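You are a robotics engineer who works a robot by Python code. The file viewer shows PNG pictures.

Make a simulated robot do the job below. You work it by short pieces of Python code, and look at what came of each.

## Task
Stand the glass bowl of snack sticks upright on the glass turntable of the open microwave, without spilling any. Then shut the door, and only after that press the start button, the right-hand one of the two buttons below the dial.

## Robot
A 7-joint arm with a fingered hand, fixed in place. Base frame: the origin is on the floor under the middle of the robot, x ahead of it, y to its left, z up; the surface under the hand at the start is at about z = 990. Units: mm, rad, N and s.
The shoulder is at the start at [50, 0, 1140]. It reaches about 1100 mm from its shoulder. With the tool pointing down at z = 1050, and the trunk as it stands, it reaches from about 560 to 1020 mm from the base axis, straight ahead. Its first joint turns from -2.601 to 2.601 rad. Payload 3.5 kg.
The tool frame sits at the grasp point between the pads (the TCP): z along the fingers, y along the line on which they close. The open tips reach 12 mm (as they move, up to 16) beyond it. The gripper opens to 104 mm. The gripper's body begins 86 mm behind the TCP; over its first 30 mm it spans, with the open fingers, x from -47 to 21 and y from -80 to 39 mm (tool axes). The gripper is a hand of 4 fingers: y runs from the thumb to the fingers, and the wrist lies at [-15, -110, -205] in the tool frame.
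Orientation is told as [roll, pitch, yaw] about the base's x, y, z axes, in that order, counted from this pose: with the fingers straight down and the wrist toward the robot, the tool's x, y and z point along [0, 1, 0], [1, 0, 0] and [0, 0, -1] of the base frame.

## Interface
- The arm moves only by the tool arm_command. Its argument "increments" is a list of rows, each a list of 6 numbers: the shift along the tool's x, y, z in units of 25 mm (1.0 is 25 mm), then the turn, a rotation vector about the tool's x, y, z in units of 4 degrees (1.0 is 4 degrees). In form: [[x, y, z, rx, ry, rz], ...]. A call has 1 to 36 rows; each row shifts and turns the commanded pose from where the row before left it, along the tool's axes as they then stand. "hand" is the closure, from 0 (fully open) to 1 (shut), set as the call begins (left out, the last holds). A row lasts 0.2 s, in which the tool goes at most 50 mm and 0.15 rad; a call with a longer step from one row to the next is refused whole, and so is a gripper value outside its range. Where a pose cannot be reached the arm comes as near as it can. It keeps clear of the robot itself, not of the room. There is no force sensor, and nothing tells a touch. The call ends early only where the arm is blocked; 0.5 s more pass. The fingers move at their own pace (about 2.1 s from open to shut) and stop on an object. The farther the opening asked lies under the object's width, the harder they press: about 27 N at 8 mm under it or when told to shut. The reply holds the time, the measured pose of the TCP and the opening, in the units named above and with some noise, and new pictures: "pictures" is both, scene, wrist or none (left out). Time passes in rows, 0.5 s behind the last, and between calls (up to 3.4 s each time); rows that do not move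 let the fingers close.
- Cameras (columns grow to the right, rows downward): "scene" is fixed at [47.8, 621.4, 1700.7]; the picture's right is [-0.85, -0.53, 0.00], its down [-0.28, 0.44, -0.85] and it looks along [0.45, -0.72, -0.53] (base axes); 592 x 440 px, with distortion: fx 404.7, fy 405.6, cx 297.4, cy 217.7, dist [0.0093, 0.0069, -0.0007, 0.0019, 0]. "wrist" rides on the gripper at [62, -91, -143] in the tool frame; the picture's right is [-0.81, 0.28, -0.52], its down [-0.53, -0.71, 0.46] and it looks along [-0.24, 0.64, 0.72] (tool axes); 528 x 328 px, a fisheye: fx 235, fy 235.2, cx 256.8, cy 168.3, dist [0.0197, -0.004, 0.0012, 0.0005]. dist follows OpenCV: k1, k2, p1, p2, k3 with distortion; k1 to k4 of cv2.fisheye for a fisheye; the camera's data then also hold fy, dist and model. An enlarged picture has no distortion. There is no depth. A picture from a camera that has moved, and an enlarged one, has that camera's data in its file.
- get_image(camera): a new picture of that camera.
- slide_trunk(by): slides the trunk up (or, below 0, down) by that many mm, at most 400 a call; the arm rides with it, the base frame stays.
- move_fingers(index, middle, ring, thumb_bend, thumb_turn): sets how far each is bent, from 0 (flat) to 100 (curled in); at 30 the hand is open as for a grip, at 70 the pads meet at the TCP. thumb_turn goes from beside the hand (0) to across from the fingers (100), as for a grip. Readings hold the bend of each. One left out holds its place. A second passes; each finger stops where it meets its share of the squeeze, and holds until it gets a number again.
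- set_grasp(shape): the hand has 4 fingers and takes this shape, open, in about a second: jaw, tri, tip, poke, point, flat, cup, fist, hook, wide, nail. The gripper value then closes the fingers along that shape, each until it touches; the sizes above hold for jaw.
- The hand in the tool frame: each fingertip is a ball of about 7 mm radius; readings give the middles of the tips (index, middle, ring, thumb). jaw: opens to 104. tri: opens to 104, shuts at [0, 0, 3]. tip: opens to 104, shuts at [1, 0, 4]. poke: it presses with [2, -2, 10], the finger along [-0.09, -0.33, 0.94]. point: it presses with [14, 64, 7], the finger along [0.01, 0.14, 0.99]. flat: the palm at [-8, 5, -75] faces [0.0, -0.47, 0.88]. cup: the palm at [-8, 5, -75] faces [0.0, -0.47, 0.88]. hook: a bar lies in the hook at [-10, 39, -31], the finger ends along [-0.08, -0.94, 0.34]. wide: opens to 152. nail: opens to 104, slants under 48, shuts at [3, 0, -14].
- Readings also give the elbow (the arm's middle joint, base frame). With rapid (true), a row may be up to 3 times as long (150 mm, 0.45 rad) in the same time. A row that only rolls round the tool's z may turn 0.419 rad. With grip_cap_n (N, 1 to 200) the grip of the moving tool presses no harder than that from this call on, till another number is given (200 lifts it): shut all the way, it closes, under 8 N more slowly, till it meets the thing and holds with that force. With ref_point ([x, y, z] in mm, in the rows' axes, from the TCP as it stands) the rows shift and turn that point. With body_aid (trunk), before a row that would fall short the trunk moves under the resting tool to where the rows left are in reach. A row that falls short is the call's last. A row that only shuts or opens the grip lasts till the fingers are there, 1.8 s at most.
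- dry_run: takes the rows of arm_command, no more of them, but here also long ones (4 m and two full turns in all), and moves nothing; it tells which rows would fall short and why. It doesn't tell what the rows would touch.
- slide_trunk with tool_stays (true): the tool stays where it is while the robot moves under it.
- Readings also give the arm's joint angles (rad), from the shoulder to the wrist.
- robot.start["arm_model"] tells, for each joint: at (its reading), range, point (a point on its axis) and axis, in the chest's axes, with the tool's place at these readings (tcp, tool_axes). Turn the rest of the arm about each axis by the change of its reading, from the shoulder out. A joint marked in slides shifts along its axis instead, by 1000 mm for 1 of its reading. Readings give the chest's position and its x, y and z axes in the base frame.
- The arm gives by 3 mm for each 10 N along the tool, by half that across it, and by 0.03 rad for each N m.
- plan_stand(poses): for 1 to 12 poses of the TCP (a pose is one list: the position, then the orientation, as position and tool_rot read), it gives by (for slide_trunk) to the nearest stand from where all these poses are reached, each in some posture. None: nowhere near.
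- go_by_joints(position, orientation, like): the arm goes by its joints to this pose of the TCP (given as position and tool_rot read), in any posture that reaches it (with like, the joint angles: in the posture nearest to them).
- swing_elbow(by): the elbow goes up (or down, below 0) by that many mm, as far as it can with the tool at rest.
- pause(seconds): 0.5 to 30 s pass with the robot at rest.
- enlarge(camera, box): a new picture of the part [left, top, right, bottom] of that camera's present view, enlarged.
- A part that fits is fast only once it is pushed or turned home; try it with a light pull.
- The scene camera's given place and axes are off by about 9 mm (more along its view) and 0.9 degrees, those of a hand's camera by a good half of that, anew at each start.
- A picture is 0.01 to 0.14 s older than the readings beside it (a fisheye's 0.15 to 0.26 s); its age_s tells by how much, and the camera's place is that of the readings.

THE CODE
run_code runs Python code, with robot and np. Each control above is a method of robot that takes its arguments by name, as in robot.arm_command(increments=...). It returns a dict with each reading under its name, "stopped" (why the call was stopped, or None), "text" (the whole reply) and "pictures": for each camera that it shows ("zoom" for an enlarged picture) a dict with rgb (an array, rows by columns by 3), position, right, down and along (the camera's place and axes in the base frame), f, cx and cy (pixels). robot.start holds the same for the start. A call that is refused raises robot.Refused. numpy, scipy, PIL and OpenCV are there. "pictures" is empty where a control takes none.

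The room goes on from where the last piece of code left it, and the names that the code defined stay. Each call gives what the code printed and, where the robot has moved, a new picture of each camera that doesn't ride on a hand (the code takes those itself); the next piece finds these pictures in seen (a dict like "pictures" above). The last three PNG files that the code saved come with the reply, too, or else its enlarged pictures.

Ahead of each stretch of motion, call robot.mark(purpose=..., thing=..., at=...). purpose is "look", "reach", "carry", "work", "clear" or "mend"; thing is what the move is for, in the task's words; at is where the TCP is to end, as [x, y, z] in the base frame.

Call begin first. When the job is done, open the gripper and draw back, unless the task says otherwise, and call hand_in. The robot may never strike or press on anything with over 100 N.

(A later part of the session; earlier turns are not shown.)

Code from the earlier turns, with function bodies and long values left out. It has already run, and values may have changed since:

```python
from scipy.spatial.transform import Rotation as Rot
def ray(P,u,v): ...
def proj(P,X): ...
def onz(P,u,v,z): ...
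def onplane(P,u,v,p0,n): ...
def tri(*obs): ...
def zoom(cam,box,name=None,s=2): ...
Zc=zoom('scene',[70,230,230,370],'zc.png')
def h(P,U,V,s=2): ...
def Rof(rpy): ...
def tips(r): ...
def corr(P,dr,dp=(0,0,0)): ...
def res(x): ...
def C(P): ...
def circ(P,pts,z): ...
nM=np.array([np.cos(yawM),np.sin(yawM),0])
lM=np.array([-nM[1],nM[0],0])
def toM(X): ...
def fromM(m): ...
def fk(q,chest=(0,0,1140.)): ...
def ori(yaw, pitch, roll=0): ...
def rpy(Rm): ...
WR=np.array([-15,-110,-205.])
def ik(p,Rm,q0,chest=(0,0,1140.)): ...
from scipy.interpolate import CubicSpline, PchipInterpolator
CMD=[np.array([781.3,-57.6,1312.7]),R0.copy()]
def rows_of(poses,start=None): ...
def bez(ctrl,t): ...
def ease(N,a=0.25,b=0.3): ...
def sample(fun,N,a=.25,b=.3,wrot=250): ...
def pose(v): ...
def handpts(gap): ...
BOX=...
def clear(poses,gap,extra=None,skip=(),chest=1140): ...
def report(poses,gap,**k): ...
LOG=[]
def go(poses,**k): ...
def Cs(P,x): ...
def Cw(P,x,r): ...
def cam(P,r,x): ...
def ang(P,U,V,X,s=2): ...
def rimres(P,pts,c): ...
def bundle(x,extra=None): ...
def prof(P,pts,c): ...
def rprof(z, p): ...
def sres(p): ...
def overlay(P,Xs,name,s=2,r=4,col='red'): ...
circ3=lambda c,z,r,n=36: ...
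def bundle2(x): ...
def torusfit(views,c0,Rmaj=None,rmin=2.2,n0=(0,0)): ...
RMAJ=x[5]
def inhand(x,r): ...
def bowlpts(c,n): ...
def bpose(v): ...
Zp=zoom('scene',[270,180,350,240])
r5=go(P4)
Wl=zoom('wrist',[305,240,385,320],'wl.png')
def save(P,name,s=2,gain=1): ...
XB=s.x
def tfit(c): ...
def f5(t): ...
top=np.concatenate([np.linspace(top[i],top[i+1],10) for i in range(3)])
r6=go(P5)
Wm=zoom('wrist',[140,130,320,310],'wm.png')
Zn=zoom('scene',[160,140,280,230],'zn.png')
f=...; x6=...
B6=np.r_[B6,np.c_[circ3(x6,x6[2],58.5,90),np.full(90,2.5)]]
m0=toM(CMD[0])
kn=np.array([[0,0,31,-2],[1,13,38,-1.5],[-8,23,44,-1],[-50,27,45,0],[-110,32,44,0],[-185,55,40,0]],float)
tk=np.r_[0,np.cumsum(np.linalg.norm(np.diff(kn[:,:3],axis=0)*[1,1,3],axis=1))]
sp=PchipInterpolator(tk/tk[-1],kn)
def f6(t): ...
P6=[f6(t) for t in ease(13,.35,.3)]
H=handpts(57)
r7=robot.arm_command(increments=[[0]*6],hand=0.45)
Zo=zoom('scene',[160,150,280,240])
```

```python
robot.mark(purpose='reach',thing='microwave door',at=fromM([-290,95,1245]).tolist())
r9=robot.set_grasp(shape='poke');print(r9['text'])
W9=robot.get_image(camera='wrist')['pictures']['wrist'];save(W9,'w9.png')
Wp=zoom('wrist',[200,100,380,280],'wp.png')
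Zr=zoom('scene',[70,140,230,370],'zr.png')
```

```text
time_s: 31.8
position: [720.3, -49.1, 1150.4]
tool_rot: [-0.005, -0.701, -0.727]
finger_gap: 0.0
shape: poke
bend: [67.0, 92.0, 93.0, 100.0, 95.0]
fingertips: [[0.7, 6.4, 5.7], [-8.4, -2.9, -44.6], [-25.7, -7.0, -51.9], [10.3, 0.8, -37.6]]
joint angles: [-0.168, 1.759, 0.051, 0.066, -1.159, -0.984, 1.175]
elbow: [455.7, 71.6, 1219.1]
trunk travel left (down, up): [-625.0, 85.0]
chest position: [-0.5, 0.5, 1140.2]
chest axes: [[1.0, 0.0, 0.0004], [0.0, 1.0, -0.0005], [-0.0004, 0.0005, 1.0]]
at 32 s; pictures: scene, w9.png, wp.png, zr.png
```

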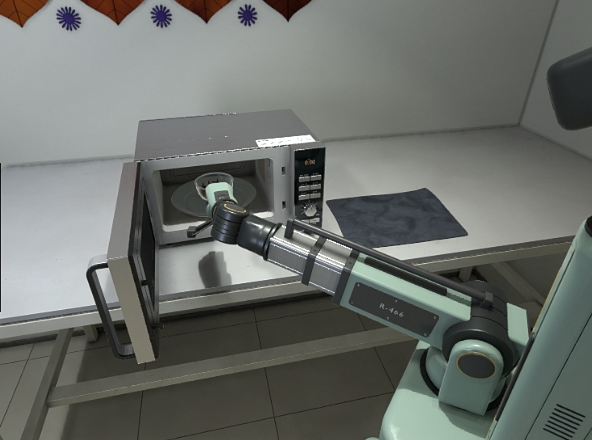

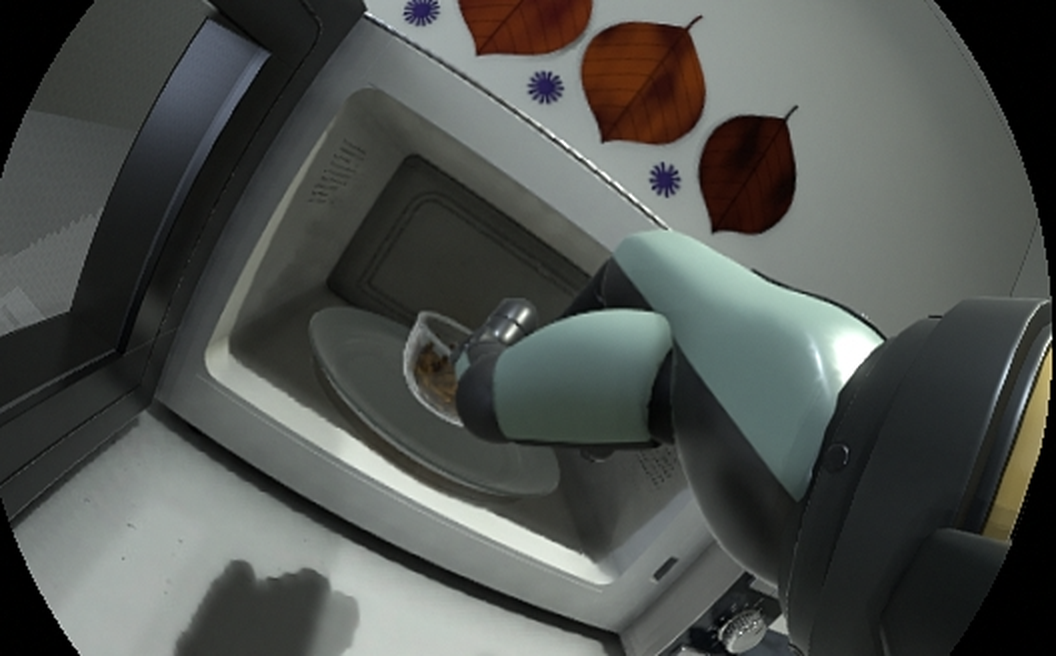

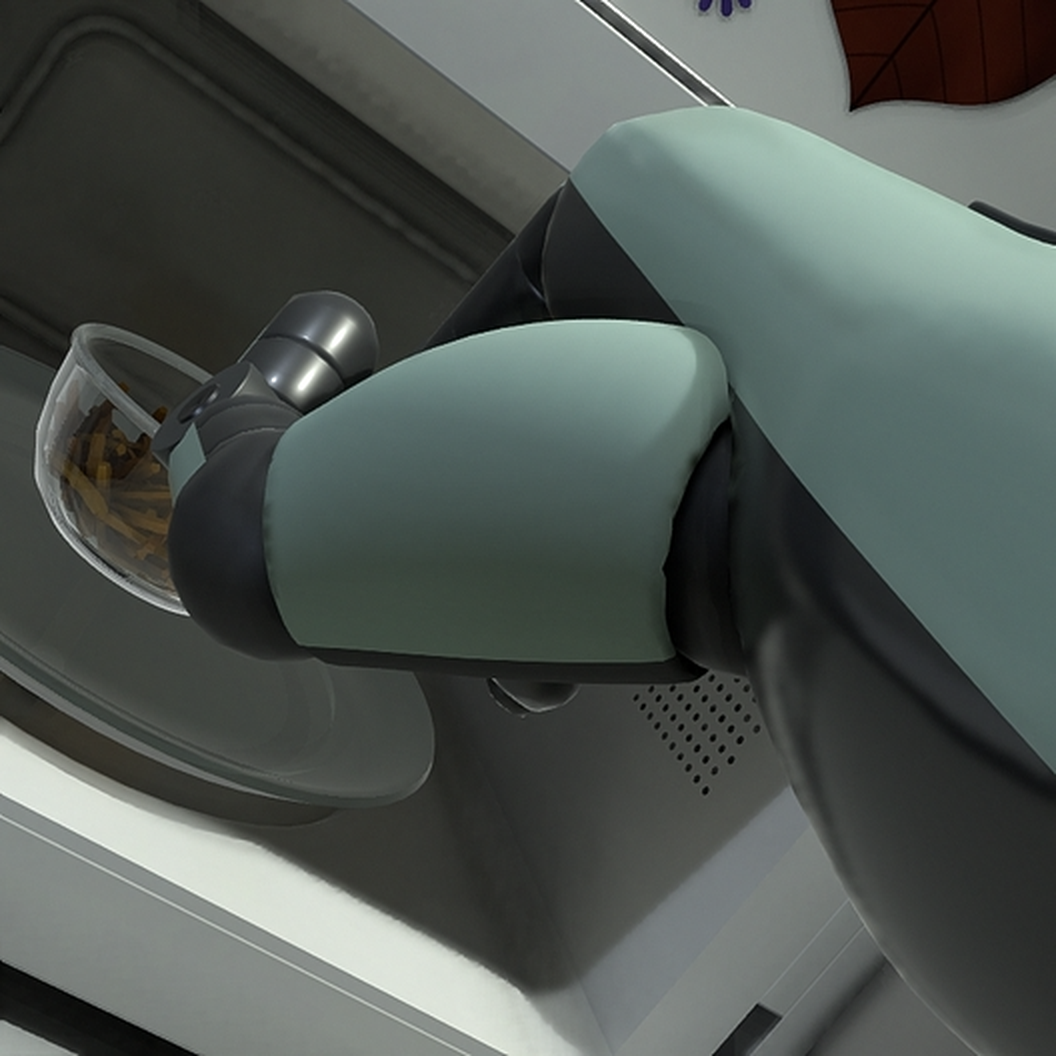

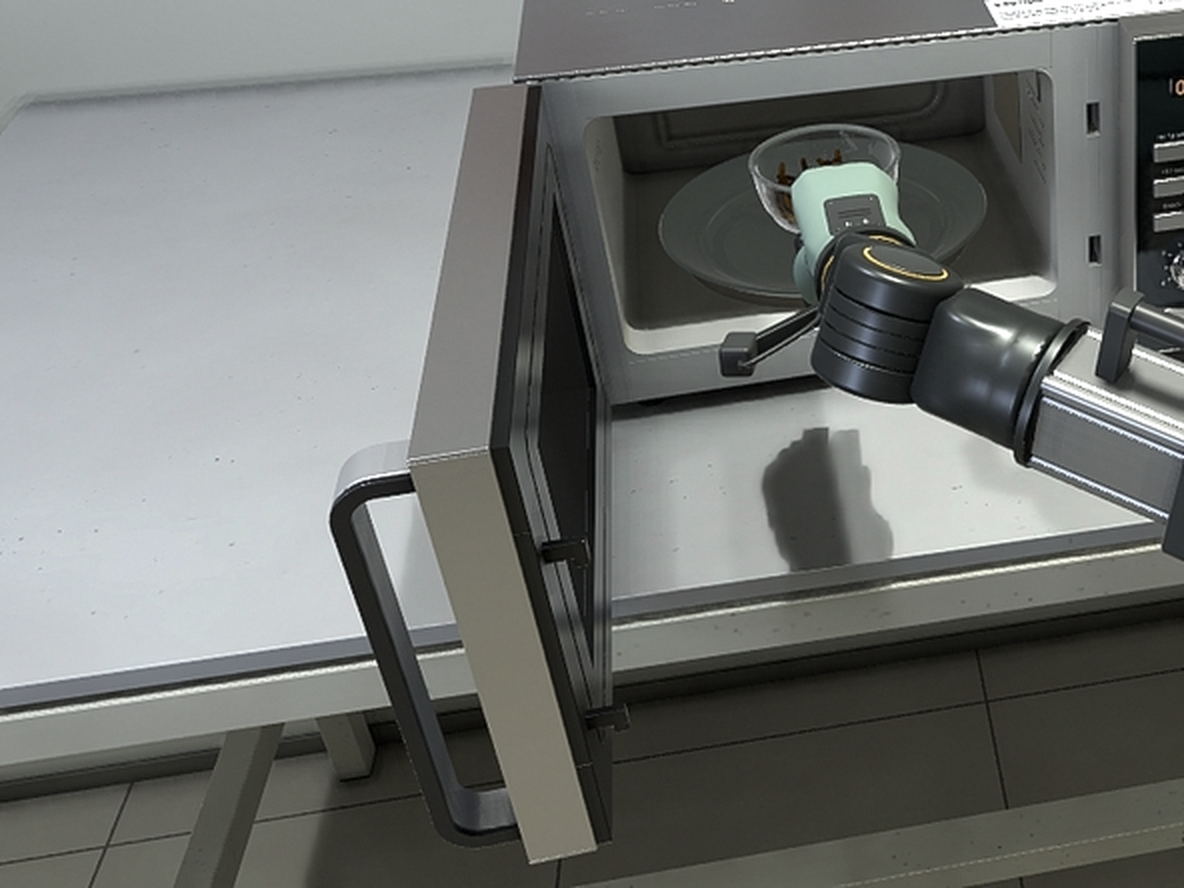

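```python
ZcC=Cs(Zc,XB)
print('door free top',[toM(onz(*h(ZcC,*p),1273)) for p in [(314,188),(447,166),(481,162)]],'bot',[toM(onz(*h(ZcC,*p),1004.5)) for p in [(515,848),(623,825),(649,811)]])
pl=fromM([0,62,0]);print('handle root',[toM(onplane(*h(ZcC,*p),pl,lM)) for p in [(317,152),(318,204),(325,238),(497,808),(314,188),(515,848)]])
print('handle outer',[toM(onplane(*h(ZcC,*p),fromM([-385,0,0]),nM)) for p in [(186,290),(222,285),(355,790)]])
print('dial',toM(onplane(*h(Cs(Zp,XB),580,428),fromM([-40,0,0]),nM)),[toM(onplane(*h(Cs(Zp,XB),*p),fromM([-58,0,0]),nM)) for p in[(610,466),(537,475),(684,455),(600,534)]],toM(tri(h(Cs(Zp,XB),610,466),h(Cw(Wl,XB,r5),762,575))[0]))
print('start btn',[toM(onplane(*h(Cs(Zp,XB),*p),fromM([-43.6,0,0]),nM)) for p in[(589,580),(731,560),(730,616),(590,635)]])
TIP=np.array([0.7,6.0,5.5])
PK=np.array([[*TIP,7],[2,14,-1,7.5],[3,21,-8,9],[4,27,-20,8.5],[5,32,-33,9.5],[7,32,-56,9],[9,31,-82,12],
 [-10,10,-40,10],[-9,0,-35,9],[-8,-3,-45,8],[-11,22,-60,10],[-11,30,-82,12],[-28,8,-43,10],[-26,-3,-40,9],[-26,-7,-52,8],[-30,20,-62,10],[-33,27,-85,14],
 [10,1,-38,8],[11,-16,-35,10],[8,-36,-52,13],[3,-40,-80,18],[-30,-10,-110,18],[5,-10,-110,18],[-15,-55,-130,36],[-15,-71,-153,42],[-15,-110,-205,62],[66,-99,-152,24]],float)
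HG=np.array([-12.,34.])
def door_local(Xm,phi):  # phi: opening angle in deg; returns coords as if the door were shut
    c,s_=np.cos(np.radians(phi)),np.sin(np.radians(phi));d=Xm[...,:2]-HG
    return np.concatenate([np.stack([c*d[...,0]-s_*d[...,1],s_*d[...,0]+c*d[...,1]],-1)+HG,Xm[...,2:]],-1)
def door_world(Xl,phi): return door_local(np.array(Xl,float),-phi)
print(door_world([-40,-374,1273],90))
DB={'slab':([-40,-374,1004],[2,38,1273]),'handle':([-86,-352,1020],[-40,-315,1255]),'hooks':([2,-362,1060],[28,-345,1200])}
def bdist(X,r,box):
    lo,hi=map(np.array,box);q=np.maximum(lo-X,X-hi);return np.linalg.norm(np.maximum(q,0),axis=1)+np.minimum(q.max(1),0)-r
def armpts(p,Rm):
    X=p+PK[:,:3]@Rm.T;w=p+Rm@WR;sh=np.array([50,0,1140.]);L=np.linalg.norm(w-sh);u=(w-sh)/L
    d=np.linspace(100,L-80,14);B=sh+d[:,None]*u
    return toM(np.r_[X,B]),np.r_[PK[:,3],np.where(d<340,80,66)]
def oriM(yaw,pitch,roll): return ori(yaw-42,pitch,roll)
CH=np.array([-0.09,-0.33,0.94]);CH/=np.linalg.norm(CH)
def chord_ori(head,dip,roll):
    # chord heading (rel. to microwave), dip below horizontal, roll about it (0: knuckles up, 90: knuckles right)
    y0=np.array([0,1,0])-CH[1]*CH;y0/=np.linalg.norm(y0);A=np.stack([CH,np.cross(y0,CH),y0],1)
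    Bm=Rot.from_euler('ZYX',[head-42,dip,roll],degrees=True).as_matrix();return Bm@A.T
Ra=oriM(0,14,-18);Rb=chord_ori(-5,15,40)
from scipy.spatial.transform import Slerp
sl=Slerp([0,1],Rot.from_matrix([Ra,Rb]));print('total turn',np.degrees(Rot.from_matrix(Ra.T@Rb).magnitude()))
def swing(phi,gapv=0):
    t=np.clip((90-phi)/86,0,1);Rm=sl(t*t*(3-2*t)*.5+t*.5).as_matrix()
    tip=door_world([-47-gapv,-256,1250-14*t],phi);return fromM(tip)-Rm@TIP,Rm
q=np.array(r9['joint angles'] if 'joint angles' in r9 else LOG[-1]['joint angles'])
for phi in range(90,-1,-10):
    p,Rm=swing(phi);X,r=armpts(p,Rm);Xl=door_local(X,phi);q=ik(p,Rm,q)
    ds=bdist(Xl,r,DB['slab']);dh=bdist(Xl,r,DB['handle'])
    print(phi,'finger',ds[:5],'rest',round(ds[7:].min()),ds[7:].argmin()+7,'handle',round(dh.min()),dh.argmin(),'q',q.round(2).tolist())
```

```text
door free top [array([-416.6,   61.4, 1273. ]), array([-416. ,   27.9, 1273. ]), array([-416.6,   19.2, 1273. ])] bot [array([-415.8,   62.5, 1004.5]), array([-415.9,   29.2, 1004.5]), array([-412.5,   21. , 1004.5])]
handle root [array([-401. ,   62. , 1273.8]), array([-415.1,   62. , 1266.5]), array([-418.3,   62. , 1257.4]), array([-423.7,   62. , 1033.1]), array([-414.2,   62. , 1271.3]), array([-417.7,   62. , 1006.7])]
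handle outer [array([-385. ,  109.7, 1223.2]), array([-385. ,  100.4, 1222.9]), array([-385. ,  111.7, 1012.7])]
dial [ -40.  -422.3 1080.2] [array([ -58. , -422.9, 1081.6]), array([ -58. , -407.6, 1081.9]), array([ -58. , -438.4, 1081.6]), array([ -58. , -421.1, 1065.9])] [ -57.5 -423.2 1080.2]
start btn [array([ -43.6, -423.8, 1045.8]), array([ -43.6, -454.4, 1045.5]), array([ -43.6, -454.7, 1031.8]), array([ -43.6, -424.3, 1032.4])]
[-420.   62. 1273.]
total turn 97.17311677711915
90 finger [ 0.   3.3  5.4 11.3 20.5] rest 10 8 handle 23 19 q [-0.61, 1.96, 0.17, 0.17, -0.97, -1.82, 0.87]
80 finger [-0.   1.7  2.4  7.6 17.2] rest 8 8 handle 16 19 q [-0.62, 1.97, 0.14, 0.14, -1.07, -1.78, 0.93]
70 finger [-0.   0.3 -0.1  4.7 15.1] rest 4 13 handle 8 19 q [-0.63, 1.95, 0.11, 0.11, -1.2, -1.72, 1.03]
60 finger [ 0.  -0.5 -1.5  3.4 14. ] rest 4 13 handle 7 19 q [-0.62, 1.92, 0.08, 0.08, -1.36, -1.65, 1.18]
50 finger [ 0.  -0.4 -1.1  4.2 13.9] rest 8 12 handle 5 14 q [-0.57, 1.86, 0.06, 0.06, -1.53, -1.58, 1.38]
40 finger [ 0.   0.7  1.2  7.9 16.5] rest 21 12 handle 1 14 q [-0.5, 1.77, 0.04, 0.04, -1.7, -1.52, 1.63]
30 finger [ 0.   2.4  4.6 13.7 22.7] rest 33 12 handle 1 15 q [-0.39, 1.68, 0.04, 0.04, -1.87, -1.5, 1.9]
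20 finger [ 0.   4.4  8.5 19.6 30.4] rest 38 8 handle 16 12 q [-0.27, 1.61, 0.05, 0.05, -2.0, -1.52, 2.15]
10 finger [-0.   6.1 11.8 24.4 36.5] rest 37 18 handle 28 12 q [-0.17, 1.56, 0.06, 0.06, -2.08, -1.54, 2.34]
0 finger [-0.   7.1 13.6 26.7 39.1] rest 31 18 handle 38 12 q [-0.08, 1.54, 0.08, 0.08, -2.12, -1.52, 2.45]
at 32 s; pictures: none, as the robot has not moved
```

```python
Ra=oriM(-3,18,-20);Rb=chord_ori(-5,15,40);sl=Slerp([0,1],Rot.from_matrix([Ra,Rb]))
def swing(phi,gapv=0):
    t=np.clip((90-phi)/86,0,1);Rm=sl(t*t*(3-2*t)*.3+t*.7).as_matrix()
    tip=door_world([-47-gapv,-238,1251-10*t*t],phi);return fromM(tip)-Rm@TIP,Rm
q=np.array(r9['joint angles'])
for phi in range(90,-1,-10):
    p,Rm=swing(phi);X,r=armpts(p,Rm);Xl=door_local(X,phi);q=ik(p,Rm,q)
    ds=bdist(Xl,r,DB['slab']);dh=bdist(Xl,r,DB['handle'])
    print(phi,'finger',ds[:5],'rest',round(ds[7:].min()),ds[7:].argmin()+7,'handle',round(dh.min()),dh.argmin(),'q',q.round(2).tolist())
pe,Re=swing(90,14);me=toM(pe);print(me)
m0=toM(CMD[0]);s0=Slerp([0,1],Rot.from_matrix([CMD[1],Re]))
ctrl=[m0,[-170,-140,1260],[-235,-60,1370],[me[0],me[1]+28,1375],[me[0],me[1]+14,1300],me]
def f7(t): return fromM(bez(ctrl,t)),s0(min(1,t/0.9)).as_matrix()
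P7=sample(f7,17,.25,.35)
def chk(poses,phi):
    for p,Rm in poses:
        X,r=armpts(p,Rm);Xl=door_local(X,phi)
        d={k:round(bdist(Xl,r,b).min()) for k,b in DB.items()}
        d.update({k:round(bdist(X,r,BOX[k]).min()) for k in('top','panel','dial','table')})
        print(toM(p),d,'boom',round(np.linalg.norm(p+Rm@WR-[50,0,1140])))
chk(P7,90)
rr=np.array(rows_of(P7));print(np.linalg.norm(rr[:,:3],axis=1).max()*25)
PS=sample(lambda t:swing(90*(1-t),14*max(0,1-t/.04)),24)
print(robot.dry_run(increments=rr.tolist())['text'])
```

```text
90 finger [-0.   3.4  5.6 12.3 22.1] rest 10 8 handle 26 19 q [-0.6, 1.94, 0.17, 0.17, -1.05, -1.81, 0.86]
80 finger [-0.   1.8  2.7  9.3 20.1] rest 10 8 handle 21 19 q [-0.62, 1.94, 0.14, 0.14, -1.15, -1.76, 0.95]
70 finger [ 0.   0.5  0.4  7.6 19.1] rest 6 13 handle 18 19 q [-0.62, 1.93, 0.12, 0.12, -1.28, -1.71, 1.06]
60 finger [-0.  -0.1 -0.8  6.9 18.6] rest 7 13 handle 22 20 q [-0.6, 1.89, 0.09, 0.09, -1.42, -1.64, 1.21]
50 finger [ 0.  -0.  -0.4  7.3 18.5] rest 11 12 handle 20 14 q [-0.56, 1.84, 0.07, 0.07, -1.57, -1.58, 1.4]
40 finger [ 0.   0.9  1.6  9.4 19.9] rest 23 12 handle 20 14 q [-0.49, 1.77, 0.05, 0.05, -1.72, -1.53, 1.62]
30 finger [-0.   2.5  4.7 13.8 24. ] rest 34 12 handle 18 15 q [-0.39, 1.69, 0.05, 0.05, -1.86, -1.51, 1.86]
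20 finger [-0.   4.3  8.3 19.3 30.1] rest 38 8 handle 29 15 q [-0.28, 1.62, 0.06, 0.06, -1.98, -1.51, 2.1]
10 finger [ 0.   6.1 11.6 24.1 36.2] rest 37 18 handle 45 15 q [-0.18, 1.57, 0.07, 0.07, -2.08, -1.54, 2.31]
0 finger [-0.   7.1 13.6 26.7 39.1] rest 31 18 handle 56 12 q [-0.1, 1.55, 0.09, 0.09, -2.12, -1.53, 2.43]
[-291.4   83.9 1254.4]
[ -93.2 -146.6 1155.8] {'slab': 76, 'handle': 147, 'hooks': 119, 'top': 88, 'panel': 200, 'dial': 248, 'table': 155} boom 516
[-103.9 -144.7 1170.5] {'slab': 73, 'handle': 139, 'hooks': 113, 'top': 93, 'panel': 207, 'dial': 258, 'table': 170} boom 517
[-119.9 -139.8 1192.7] {'slab': 66, 'handle': 126, 'hooks': 105, 'top': 103, 'panel': 219, 'dial': 278, 'table': 192} boom 521
[-138.6 -130.5 1218.8] {'slab': 55, 'handle': 110, 'hooks': 102, 'top': 118, 'panel': 238, 'dial': 303, 'table': 218} boom 532
[-157.6 -116.9 1244.5] {'slab': 47, 'handle': 98, 'hooks': 106, 'top': 136, 'panel': 260, 'dial': 331, 'table': 244} boom 548
[-176.1  -99.5 1268.3] {'slab': 49, 'handle': 93, 'hooks': 118, 'top': 155, 'panel': 287, 'dial': 361, 'table': 267} boom 569
[-194.1  -78.8 1289.4] {'slab': 61, 'handle': 94, 'hooks': 135, 'top': 175, 'panel': 318, 'dial': 394, 'table': 288} boom 595
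[-211.4  -54.9 1307.4] {'slab': 71, 'handle': 102, 'hooks': 153, 'top': 196, 'panel': 351, 'dial': 421, 'table': 306} boom 623
[-228.2  -28.5 1321.7] {'slab': 60, 'handle': 114, 'hooks': 159, 'top': 215, 'panel': 385, 'dial': 431, 'table': 320} boom 653
[-244.4    0.1 1331.4] {'slab': 53, 'handle': 115, 'hooks': 161, 'top': 233, 'panel': 417, 'dial': 439, 'table': 327} boom 685
[-259.8   29.9 1335. ] {'slab': 53, 'handle': 106, 'hooks': 159, 'top': 248, 'panel': 428, 'dial': 445, 'table': 329} boom 716
[-273.9   58.9 1330.1] {'slab': 47, 'handle': 97, 'hooks': 154, 'top': 261, 'panel': 434, 'dial': 449, 'table': 329} boom 746
[-284.5   80.8 1314.2] {'slab': 35, 'handle': 81, 'hooks': 142, 'top': 270, 'panel': 438, 'dial': 450, 'table': 314} boom 768
[-289.7   89.2 1292. ] {'slab': 24, 'handle': 60, 'hooks': 128, 'top': 273, 'panel': 439, 'dial': 449, 'table': 292} boom 776
[-291.2   88.3 1272.3] {'slab': 18, 'handle': 42, 'hooks': 117, 'top': 272, 'panel': 438, 'dial': 447, 'table': 273} boom 772
[-291.4   85.2 1258.9] {'slab': 15, 'handle': 29, 'hooks': 110, 'top': 271, 'panel': 438, 'dial': 446, 'table': 260} boom 765
[-291.4   83.9 1254.4] {'slab': 14, 'handle': 26, 'hooks': 108, 'top': 271, 'panel': 438, 'dial': 445, 'table': 256} boom 762
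34.751119009175014
every row is in reach
fingertips at the last pose, as now bent (base frame): [[730.0, 252.0, 1251.0], [717.0, 274.0, 1297.0], [704.0, 268.0, 1307.0], [733.0, 281.0, 1285.0]]
at 32 s; pictures: scene
```

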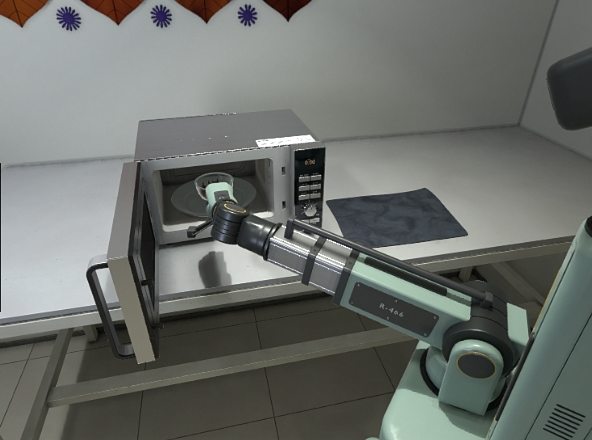

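```python
robot.mark(purpose='reach',thing='microwave door',at=P7[-1][0].tolist())
r10=go(P7)
Zs=zoom('scene',[50,110,210,290],'zs.png')
W10=robot.get_image(camera='wrist')['pictures']['wrist'];save(W10,'w10.png')
```

```text
time_s: 36.2
position: [725.4, 256.8, 1255.6]
tool_rot: [-0.366, -0.294, -0.678]
finger_gap: 0.0
shape: poke
bend: [71.0, 93.0, 95.0, 100.0, 100.0]
fingertips: [[1.4, 0.0, 3.6], [-9.1, -4.2, -46.7], [-25.2, -7.6, -55.1], [6.1, -2.3, -41.2]]
joint angles: [-0.606, 1.936, 0.175, 0.188, -1.044, -1.81, 0.869]
elbow: [560.5, 349.2, 1375.5]
joints allow a turn about the tool's z of: [0.349, -1.92]
trunk travel left (down, up): [-625.0, 85.0]
chest position: [-1.3, 2.1, 1139.8]
chest axes: [[1.0, 0.0, 0.0003], [0.0, 1.0, -0.001], [-0.0003, 0.001, 1.0]]
stopped None err [ 0.8 -1.8  1.2] [ 0.   0.  -0.2]
at 36 s; pictures: scene, zs.png, w10.png
```

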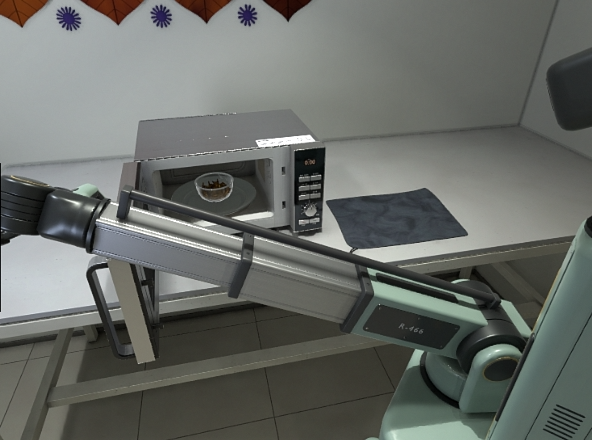

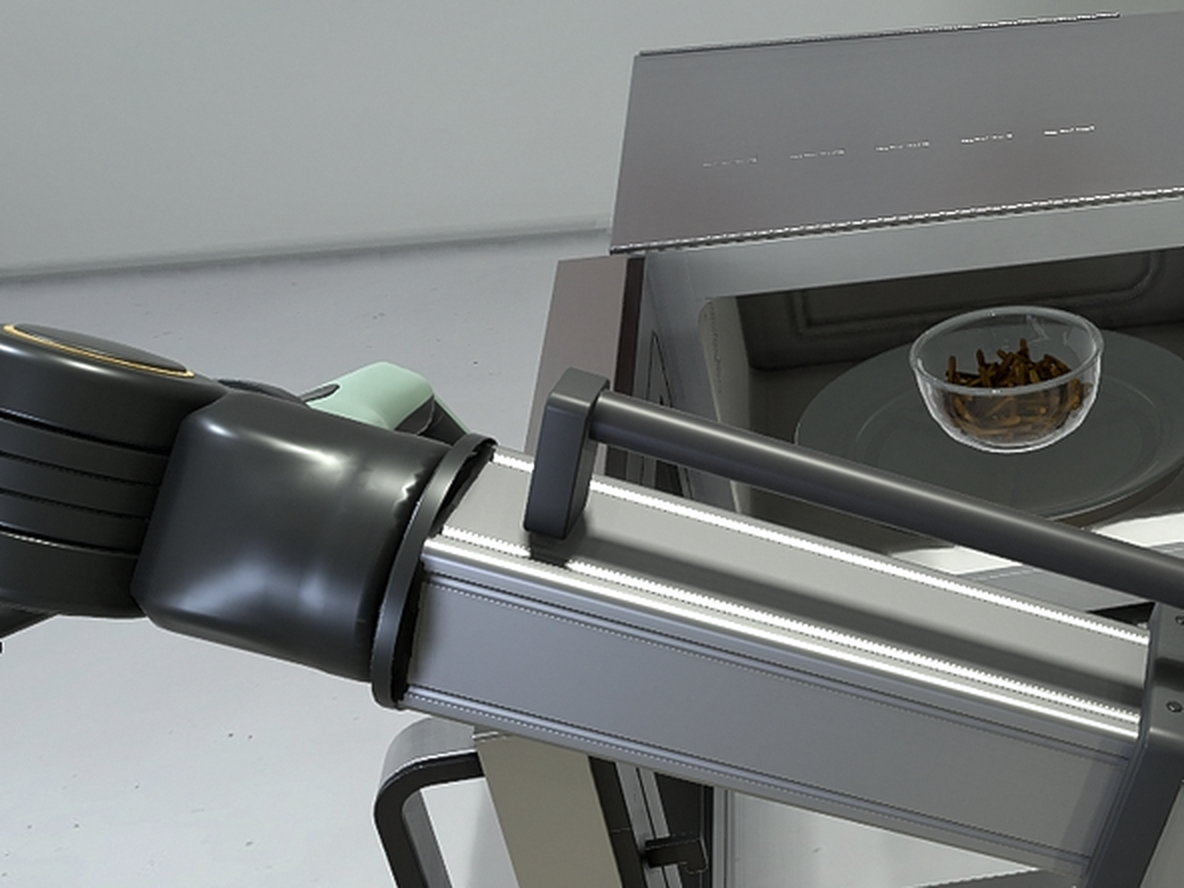

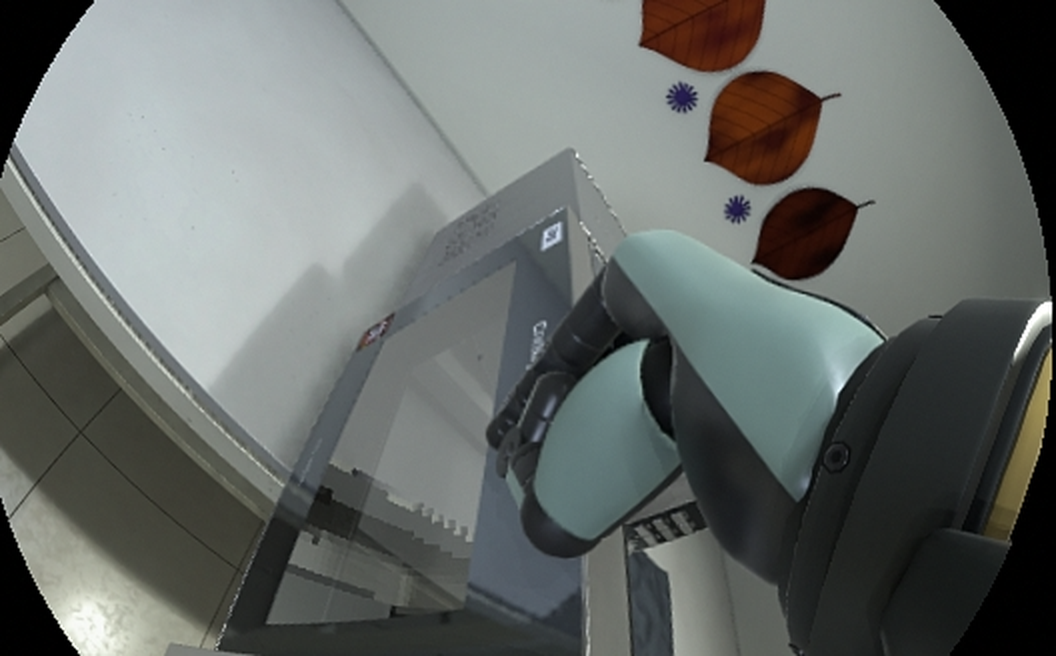

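```python
Zu=zoom('scene',[170,155,260,225]);save(Zu,'zu.png',gain=1.5)
TIP=np.array([1.8,0,3.5]);PK[:5,:3]=[TIP,[2.5,6,-6],[3,13,-14],[4,19,-26],[5,24,-38]]
tip0=door_local(toM(CMD[0]+CMD[1]@TIP),90);print(tip0)
def swing2(t):
    phi=90*(1-t);u=np.clip((90-phi)/86,0,1);Rm=sl(u*u*(3-2*u)*.3+u*.7).as_matrix()
    g=max(0,1-t/.08)**2
    tip=door_world([-46+(tip0[0]+46)*g,tip0[1]+(-240-tip0[1])*t,tip0[2]+(1241-tip0[2])*u*u],phi);return fromM(tip)-Rm@TIP,Rm
PS=sample(swing2,26,a=.25,b=.4)
for p,Rm in PS:
    X,r=armpts(p,Rm)
    # door angle at first contact
    ph=next((a for a in np.arange(90,-3,-.25) if min(bdist(door_local(X,a),r,DB[k]).min() for k in('slab','handle'))>=0 and door_local(X[0],a)[0]<-30),None)
    Xl=door_local(X,ph);ds=bdist(Xl,r,DB['slab'])
    print(ph,ds.argmin(),round(ds[7:].min()),round(bdist(Xl,r,DB['handle']).min()),round(bdist(X,r,BOX['table']).min()),end=' | ')
rr=np.array(rows_of(PS));print();print(np.linalg.norm(rr[:,:3],axis=1)*25,np.radians(np.linalg.norm(rr[:,3:],axis=1).max()*4))
print(robot.dry_run(increments=rr.tolist())['text'])
```

```text
[ -62.4 -244.3 1250.7]
90.0 0 17 25 257 | 90.0 0 10 24 257 | 87.0 0 9 24 257 | 82.75 0 10 23 257 | 78.5 0 9 21 257 | 74.0 0 9 20 256 | 69.5 0 7 18 255 | 65.0 0 4 19 253 | 60.5 0 4 21 252 | 56.25 0 6 21 251 | 52.0 0 7 22 249 | 47.75 0 9 19 248 | 43.5 0 13 16 247 | 39.0 0 20 17 240 | 34.75 0 25 18 233 | 30.5 0 29 15 213 | 26.0 0 33 16 186 | 21.75 0 34 20 161 | 17.5 0 36 26 137 | 13.5 0 37 33 116 | 9.75 0 36 38 99 | 6.5 0 34 42 87 | 4.0 0 32 45 79 | 1.5 0 32 48 77 | 0.25 0 30 49 77 | -0.25 0 30 49 77 | 
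[ 3.5 10.3 16.1 19.8 21.1 22.4 22.3 21.8 21.3 21.  20.8 20.6 20.6 20.7
 20.8 21.1 21.3 21.  20.4 19.3 17.6 15.5 12.8 11.3  7.   2.4] 0.09391303721123748
every row is in reach
fingertips at the last pose, as now bent (base frame): [[691.0, -147.0, 1241.0], [657.0, -110.0, 1228.0], [644.0, -110.0, 1215.0], [669.0, -108.0, 1239.0]]
at 36 s; pictures: scene, zu.png
```

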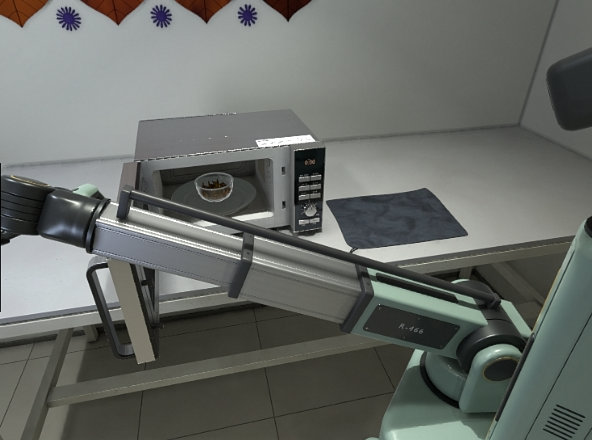

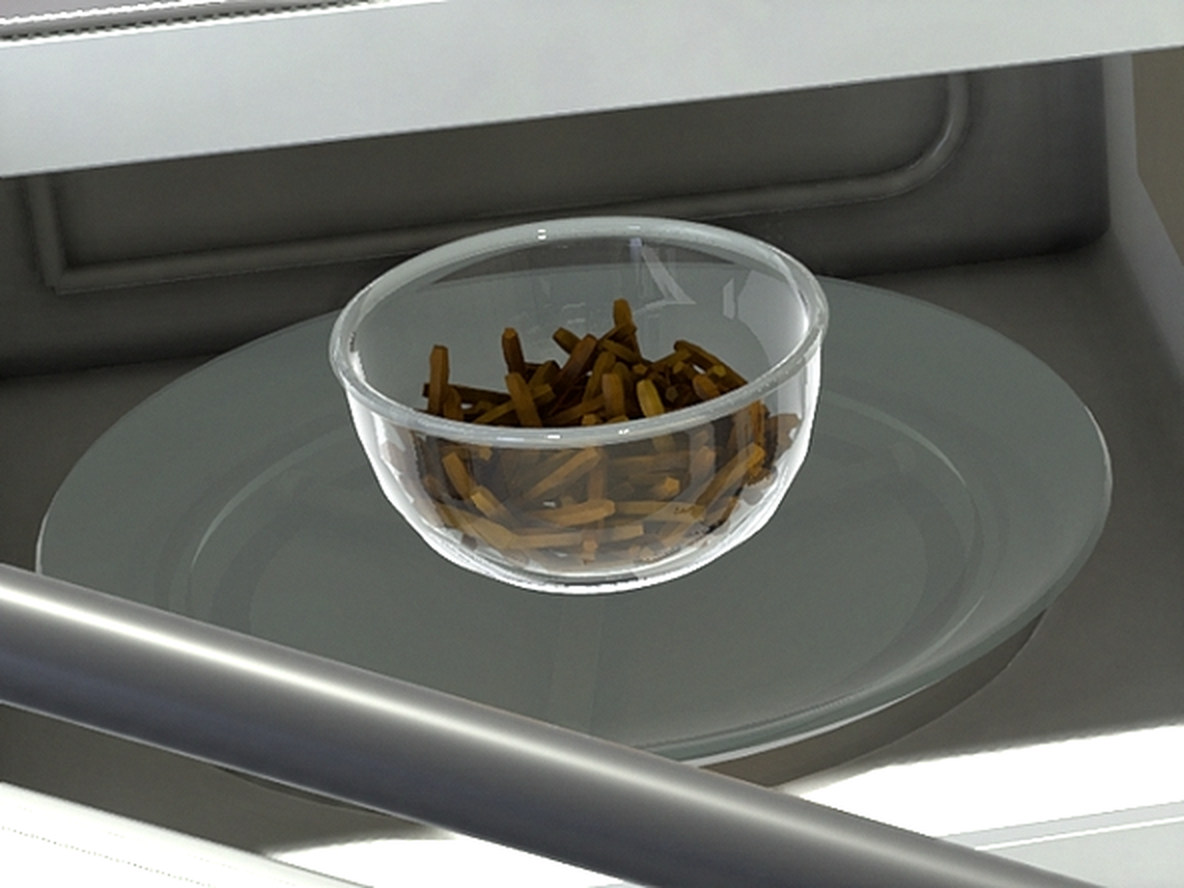

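```python
robot.mark(purpose='work',thing='microwave door',at=PS[-1][0].tolist())
r11=go(PS)
print('tip',toM(tips(r11)[0]))
Zv=zoom('scene',[120,120,340,260],'zv.png')
Zw=zoom('scene',[255,130,335,190],'zw.png')
W11=robot.get_image(camera='wrist')['pictures']['wrist'];save(W11,'w11.png')
```

```text
time_s: 41.8
position: [683.7, -142.1, 1241.5]
tool_rot: [1.672, -0.897, -2.608]
finger_gap: 0.0
shape: poke
bend: [71.0, 93.0, 95.0, 100.0, 100.0]
fingertips: [[2.9, -2.1, 1.6], [-9.1, -4.2, -46.7], [-25.2, -7.6, -55.1], [5.5, -3.7, -40.5]]
joint angles: [-0.091, 1.557, 0.079, 0.091, -2.119, -1.52, 2.429]
elbow: [514.9, 43.0, 1133.8]
joints allow a turn about the tool's z of: [0.698, -1.745]
trunk travel left (down, up): [-625.0, 85.0]
chest position: [-1.7, 2.2, 1139.1]
chest axes: [[1.0, 0.0002, 0.0012], [-0.0002, 1.0, -0.0013], [-0.0012, 0.0013, 1.0]]
stopped None err [-3.4  2.2  1.8] [-0.1 -0.3  0.1]
tip [ -51.3 -238.1 1241.8]
at 42 s; pictures: scene, zv.png, zw.png, w11.png
```

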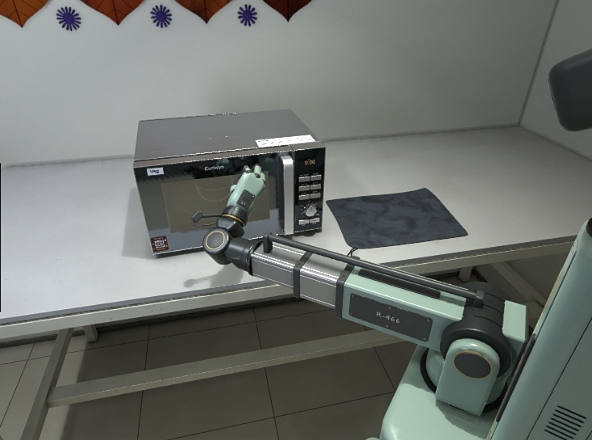

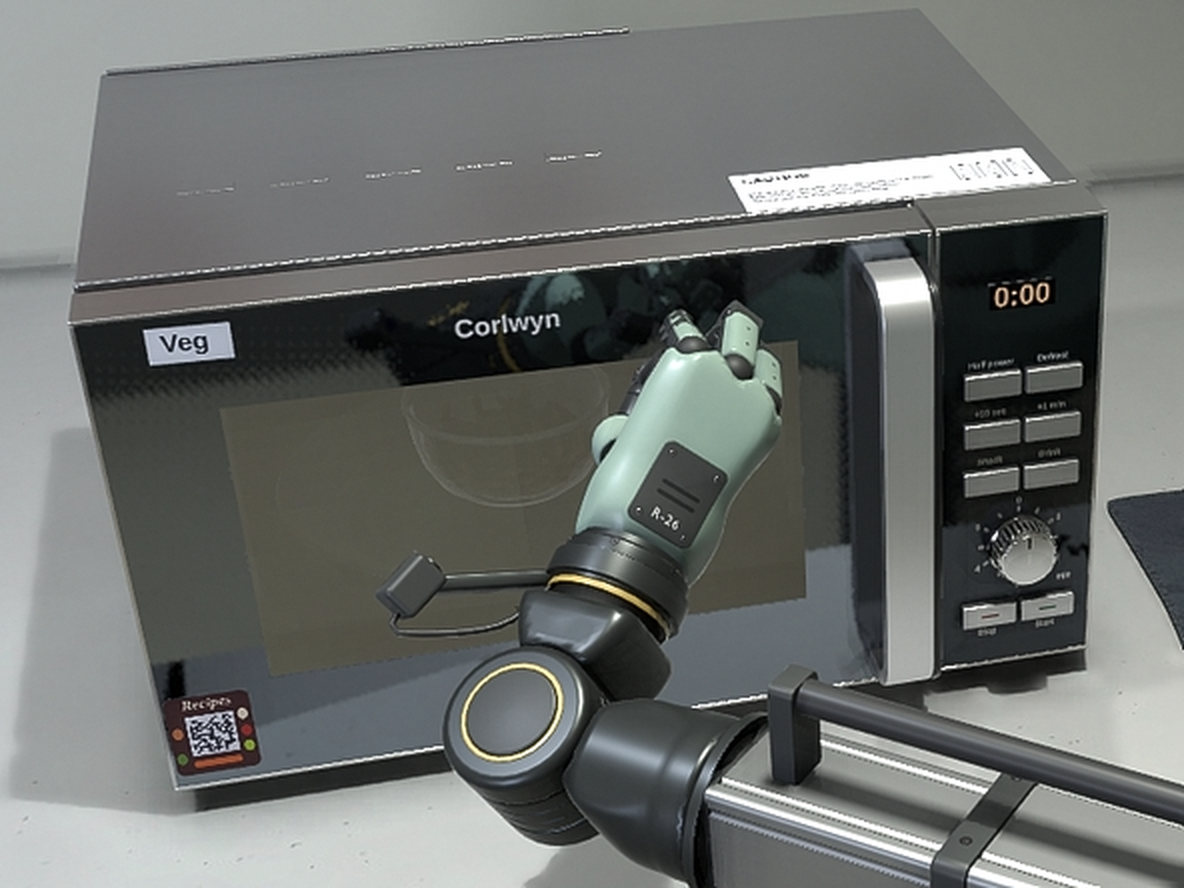

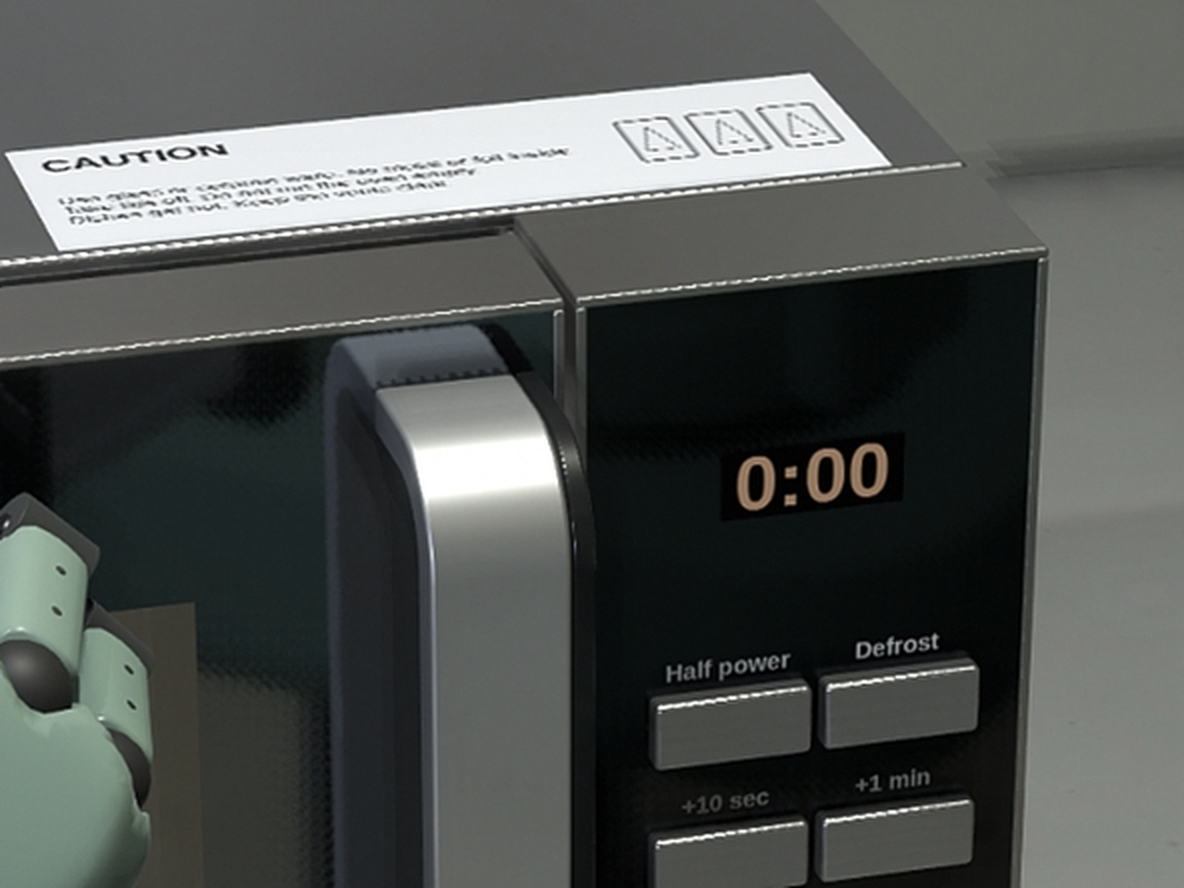

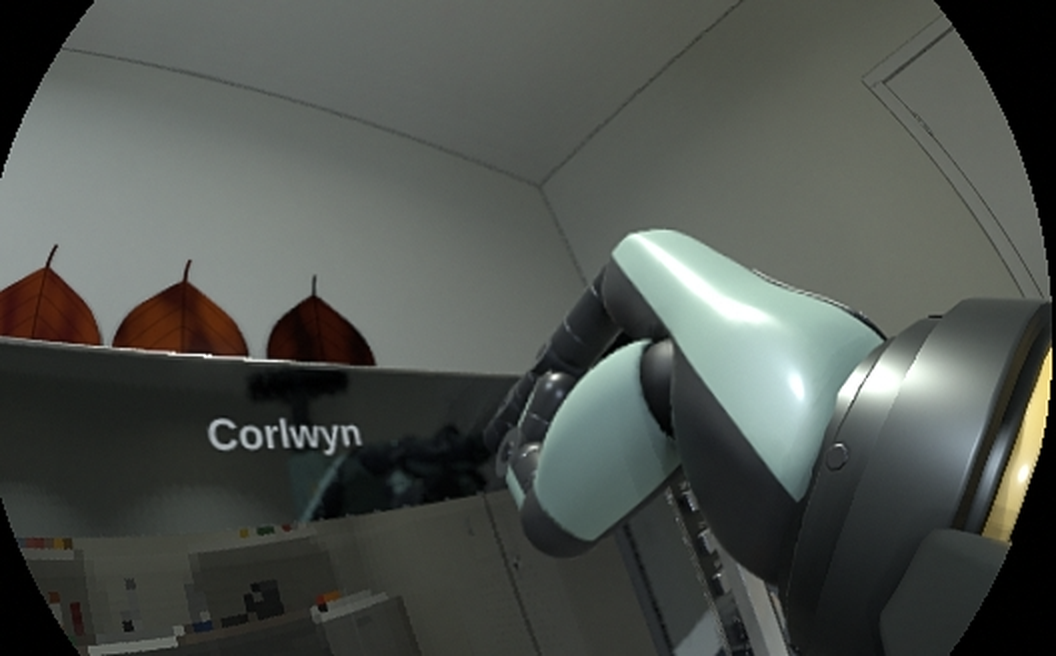

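```python
ZwC=Cs(Zw,XB)
print('door edge',[toM(onz(*h(ZwC,*p),1273)) for p in[(5,359),(280,329),(555,299)]],'panel edge',[toM(onz(*h(ZwC,*p),1273)) for p in[(585,299),(800,277),(1040,251)]])
print('handle',[toM(onplane(*h(ZwC,*p),fromM([-40,0,0]),nM)) for p in[(378,386),(510,373)]],[toM(onplane(*h(ZwC,*p),fromM([0,-320,0]),lM)) for p in[(432,560),(432,860)]])
print('start now',toM(onplane(*h(Cs(Zv,XB),1048,607),fromM([-43.6,0,0]),nM)))
BOX.update(dial=([-59,-440,1063],[-40,-405,1098]),panel=([-41,-468,1004],[0,-375,1273]),table=([-235,-1500,940],[500,900,990]),btns=([-45,-456,1110],[-40,-388,1180]),stop=([-45,-421,1031],[-40,-389,1046]))
BTN=np.array([-43.6,-441,1038.7])
def bchk(p,Rm):
    X,r=armpts(p,Rm);d={k:(round(bdist(X,r,b).min()),int(bdist(X,r,b).argmin())) for k,b in list(DB.items())[:2]+[(k,BOX[k]) for k in('dial','stop','btns','table')]}
    return d,round(np.linalg.norm(p+Rm@WR-[50,0,1140]))
for head,dip,roll in[(0,15,90),(0,20,80),(8,20,80),(8,25,70),(12,18,85)]:
    Rm=chord_ori(head,dip,roll);p=fromM(BTN+[-5,0,0])-Rm@TIP;print(head,dip,roll,bchk(p,Rm))
```

```text
door edge [array([ -40.5, -268.6, 1273. ]), array([ -40.2, -319.1, 1273. ]), array([ -40. , -370.8, 1273. ])] panel edge [array([ -41.5, -376.1, 1273. ]), array([ -42. , -417.2, 1273. ]), array([ -41.9, -464.1, 1273. ])]
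handle [array([ -40. , -337.2, 1259.7]), array([ -40. , -362.2, 1259.4])] [array([-147.1, -320. , 1275. ]), array([-144.1, -320. , 1217.2])]
start now [ -43.6 -439.5 1038.9]
0 15 90 ({'slab': (37, 19), 'handle': (18, 20), 'dial': (12, 18), 'stop': (13, 0), 'btns': (56, 18), 'table': (-8, 25)}, 511)
0 20 80 ({'slab': (39, 19), 'handle': (22, 20), 'dial': (11, 2), 'stop': (13, 0), 'btns': (59, 18), 'table': (-21, 25)}, 501)
8 20 80 ({'slab': (48, 19), 'handle': (32, 19), 'dial': (12, 2), 'stop': (13, 0), 'btns': (58, 2), 'table': (-21, 25)}, 470)
8 25 70 ({'slab': (51, 18), 'handle': (35, 19), 'dial': (9, 2), 'stop': (13, 0), 'btns': (55, 3), 'table': (-27, 25)}, 457)
12 18 85 ({'slab': (50, 19), 'handle': (35, 19), 'dial': (13, 2), 'stop': (13, 0), 'btns': (59, 2), 'table': (-12, 25)}, 460)
at 42 s; pictures: none, as the robot has not moved
```

```python
DB['handle']=([-90,-365,1020],[-40,-332,1261])
for head,dip,roll in[(5,22,95),(5,25,100),(5,20,105),(8,25,92),(8,28,90)]:
    Rm=chord_ori(head,dip,roll);p=fromM(BTN+[-5,0,0])-Rm@TIP;print(head,dip,roll,bchk(p,Rm),ik(p,Rm,np.array(r11['joint angles'])).round(2).tolist())
Rbt=chord_ori(6,23,98)
t0=toM(CMD[0]+CMD[1]@TIP);t1=BTN+[-27,0,2]
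s1=Slerp([0,1],Rot.from_matrix([CMD[1],Rbt]))
ctrl=[t0,[-135,-245,1235],[-160,-380,1120],[-125,-441,1052],t1]
def f8(t):
    Rm=s1(np.clip((t-.04)/.8,0,1)).as_matrix();return fromM(bez(ctrl,t))-Rm@TIP,Rm
P8=sample(f8,17,.25,.35)
for p,Rm in P8:print(toM(p+Rm@TIP),bchk(p,Rm))
rr=np.array(rows_of(P8));print(np.linalg.norm(rr[:,:3],axis=1).max()*25,np.radians(np.linalg.norm(rr[:,3:],axis=1).max()*4))
print(robot.dry_run(increments=rr.tolist())['text'])
```

```text
5 22 95 ({'slab': (39, 19), 'handle': (12, 20), 'dial': (9, 18), 'stop': (13, 0), 'btns': (51, 18), 'table': (24, 12)}, 493) [0.12, 1.44, 0.05, 0.05, -1.37, -1.52, 3.04]
5 25 100 ({'slab': (36, 19), 'handle': (9, 20), 'dial': (6, 18), 'stop': (13, 0), 'btns': (47, 18), 'table': (28, 12)}, 499) [0.13, 1.49, 0.05, 0.05, -1.27, -1.55, 3.0]
5 20 105 ({'slab': (37, 19), 'handle': (9, 20), 'dial': (7, 18), 'stop': (13, 0), 'btns': (47, 19), 'table': (24, 12)}, 499) [0.13, 1.49, 0.05, 0.05, -1.25, -1.54, 3.11]
8 25 92 ({'slab': (42, 19), 'handle': (16, 19), 'dial': (10, 18), 'stop': (13, 0), 'btns': (52, 18), 'table': (26, 25)}, 479) [0.13, 1.44, 0.04, 0.04, -1.39, -1.45, 2.96]
8 28 90 ({'slab': (42, 19), 'handle': (16, 19), 'dial': (9, 18), 'stop': (13, 0), 'btns': (51, 18), 'table': (29, 25)}, 478) [0.13, 1.45, 0.04, 0.04, -1.39, -1.45, 2.89]
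[ -51.9 -240.6 1240.4] ({'slab': (5, 0), 'handle': (65, 12), 'dial': (190, 12), 'stop': (218, 13), 'btns': (139, 12), 'table': (80, 25)}, 567)
[ -66.  -243.8 1237.3] ({'slab': (19, 0), 'handle': (66, 12), 'dial': (189, 12), 'stop': (218, 13), 'btns': (142, 12), 'table': (80, 25)}, 557)
[ -82.3 -251.7 1230.3] ({'slab': (35, 0), 'handle': (68, 12), 'dial': (186, 12), 'stop': (215, 13), 'btns': (143, 0), 'table': (85, 25)}, 548)
[ -98.4 -265.  1218.4] ({'slab': (51, 0), 'handle': (60, 2), 'dial': (178, 12), 'stop': (207, 13), 'btns': (132, 0), 'table': (88, 25)}, 535)
[-111.2 -281.6 1203.6] ({'slab': (64, 0), 'handle': (48, 0), 'dial': (164, 0), 'stop': (195, 0), 'btns': (121, 0), 'table': (90, 25)}, 521)
[-120.6 -299.7 1187.2] ({'slab': (74, 0), 'handle': (38, 0), 'dial': (144, 0), 'stop': (176, 0), 'btns': (109, 0), 'table': (90, 25)}, 507)
[-127.1 -318.6 1169.9] ({'slab': (80, 0), 'handle': (32, 0), 'dial': (124, 0), 'stop': (157, 0), 'btns': (100, 0), 'table': (88, 25)}, 494)
[-131.  -337.9 1152. ] ({'slab': (84, 0), 'handle': (34, 0), 'dial': (105, 0), 'stop': (139, 0), 'btns': (92, 0), 'table': (85, 25)}, 482)
[-132.3 -357.  1133.9] ({'slab': (85, 0), 'handle': (35, 0), 'dial': (88, 0), 'stop': (121, 0), 'btns': (86, 0), 'table': (81, 25)}, 472)
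[-131.1 -375.7 1115.9] ({'slab': (84, 0), 'handle': (35, 0), 'dial': (73, 0), 'stop': (105, 0), 'btns': (80, 0), 'table': (76, 25)}, 462)
[-127.3 -393.4 1098.2] ({'slab': (82, 0), 'handle': (40, 0), 'dial': (62, 0), 'stop': (90, 0), 'btns': (76, 0), 'table': (70, 25)}, 456)
[-120.7 -409.5 1081.4] ({'slab': (81, 0), 'handle': (47, 0), 'dial': (55, 0), 'stop': (77, 0), 'btns': (74, 0), 'table': (65, 25)}, 452)
[-111.8 -422.6 1067.1] ({'slab': (80, 0), 'handle': (50, 19), 'dial': (46, 0), 'stop': (63, 0), 'btns': (72, 0), 'table': (53, 12)}, 451)
[-101.7 -431.6 1056.3] ({'slab': (77, 0), 'handle': (42, 19), 'dial': (36, 0), 'stop': (52, 0), 'btns': (71, 0), 'table': (43, 12)}, 454)
[ -86.3 -438.9 1046.1] ({'slab': (73, 0), 'handle': (31, 19), 'dial': (25, 0), 'stop': (38, 0), 'btns': (69, 0), 'table': (33, 12)}, 462)
[ -74.8 -440.9 1041.7] ({'slab': (64, 19), 'handle': (24, 19), 'dial': (20, 0), 'stop': (29, 0), 'btns': (65, 18), 'table': (29, 12)}, 470)
[ -70.6 -441.  1040.7] ({'slab': (60, 19), 'handle': (22, 19), 'dial': (18, 0), 'stop': (25, 0), 'btns': (62, 18), 'table': (28, 12)}, 474)
26.39848582866232 0.08653325293760529
every row is in reach
fingertips at the last pose, as now bent (base frame): [[539.0, -278.0, 1042.0], [514.0, -235.0, 1047.0], [509.0, -223.0, 1034.0], [519.0, -244.0, 1059.0]]
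at 42 s; pictures: scene
```

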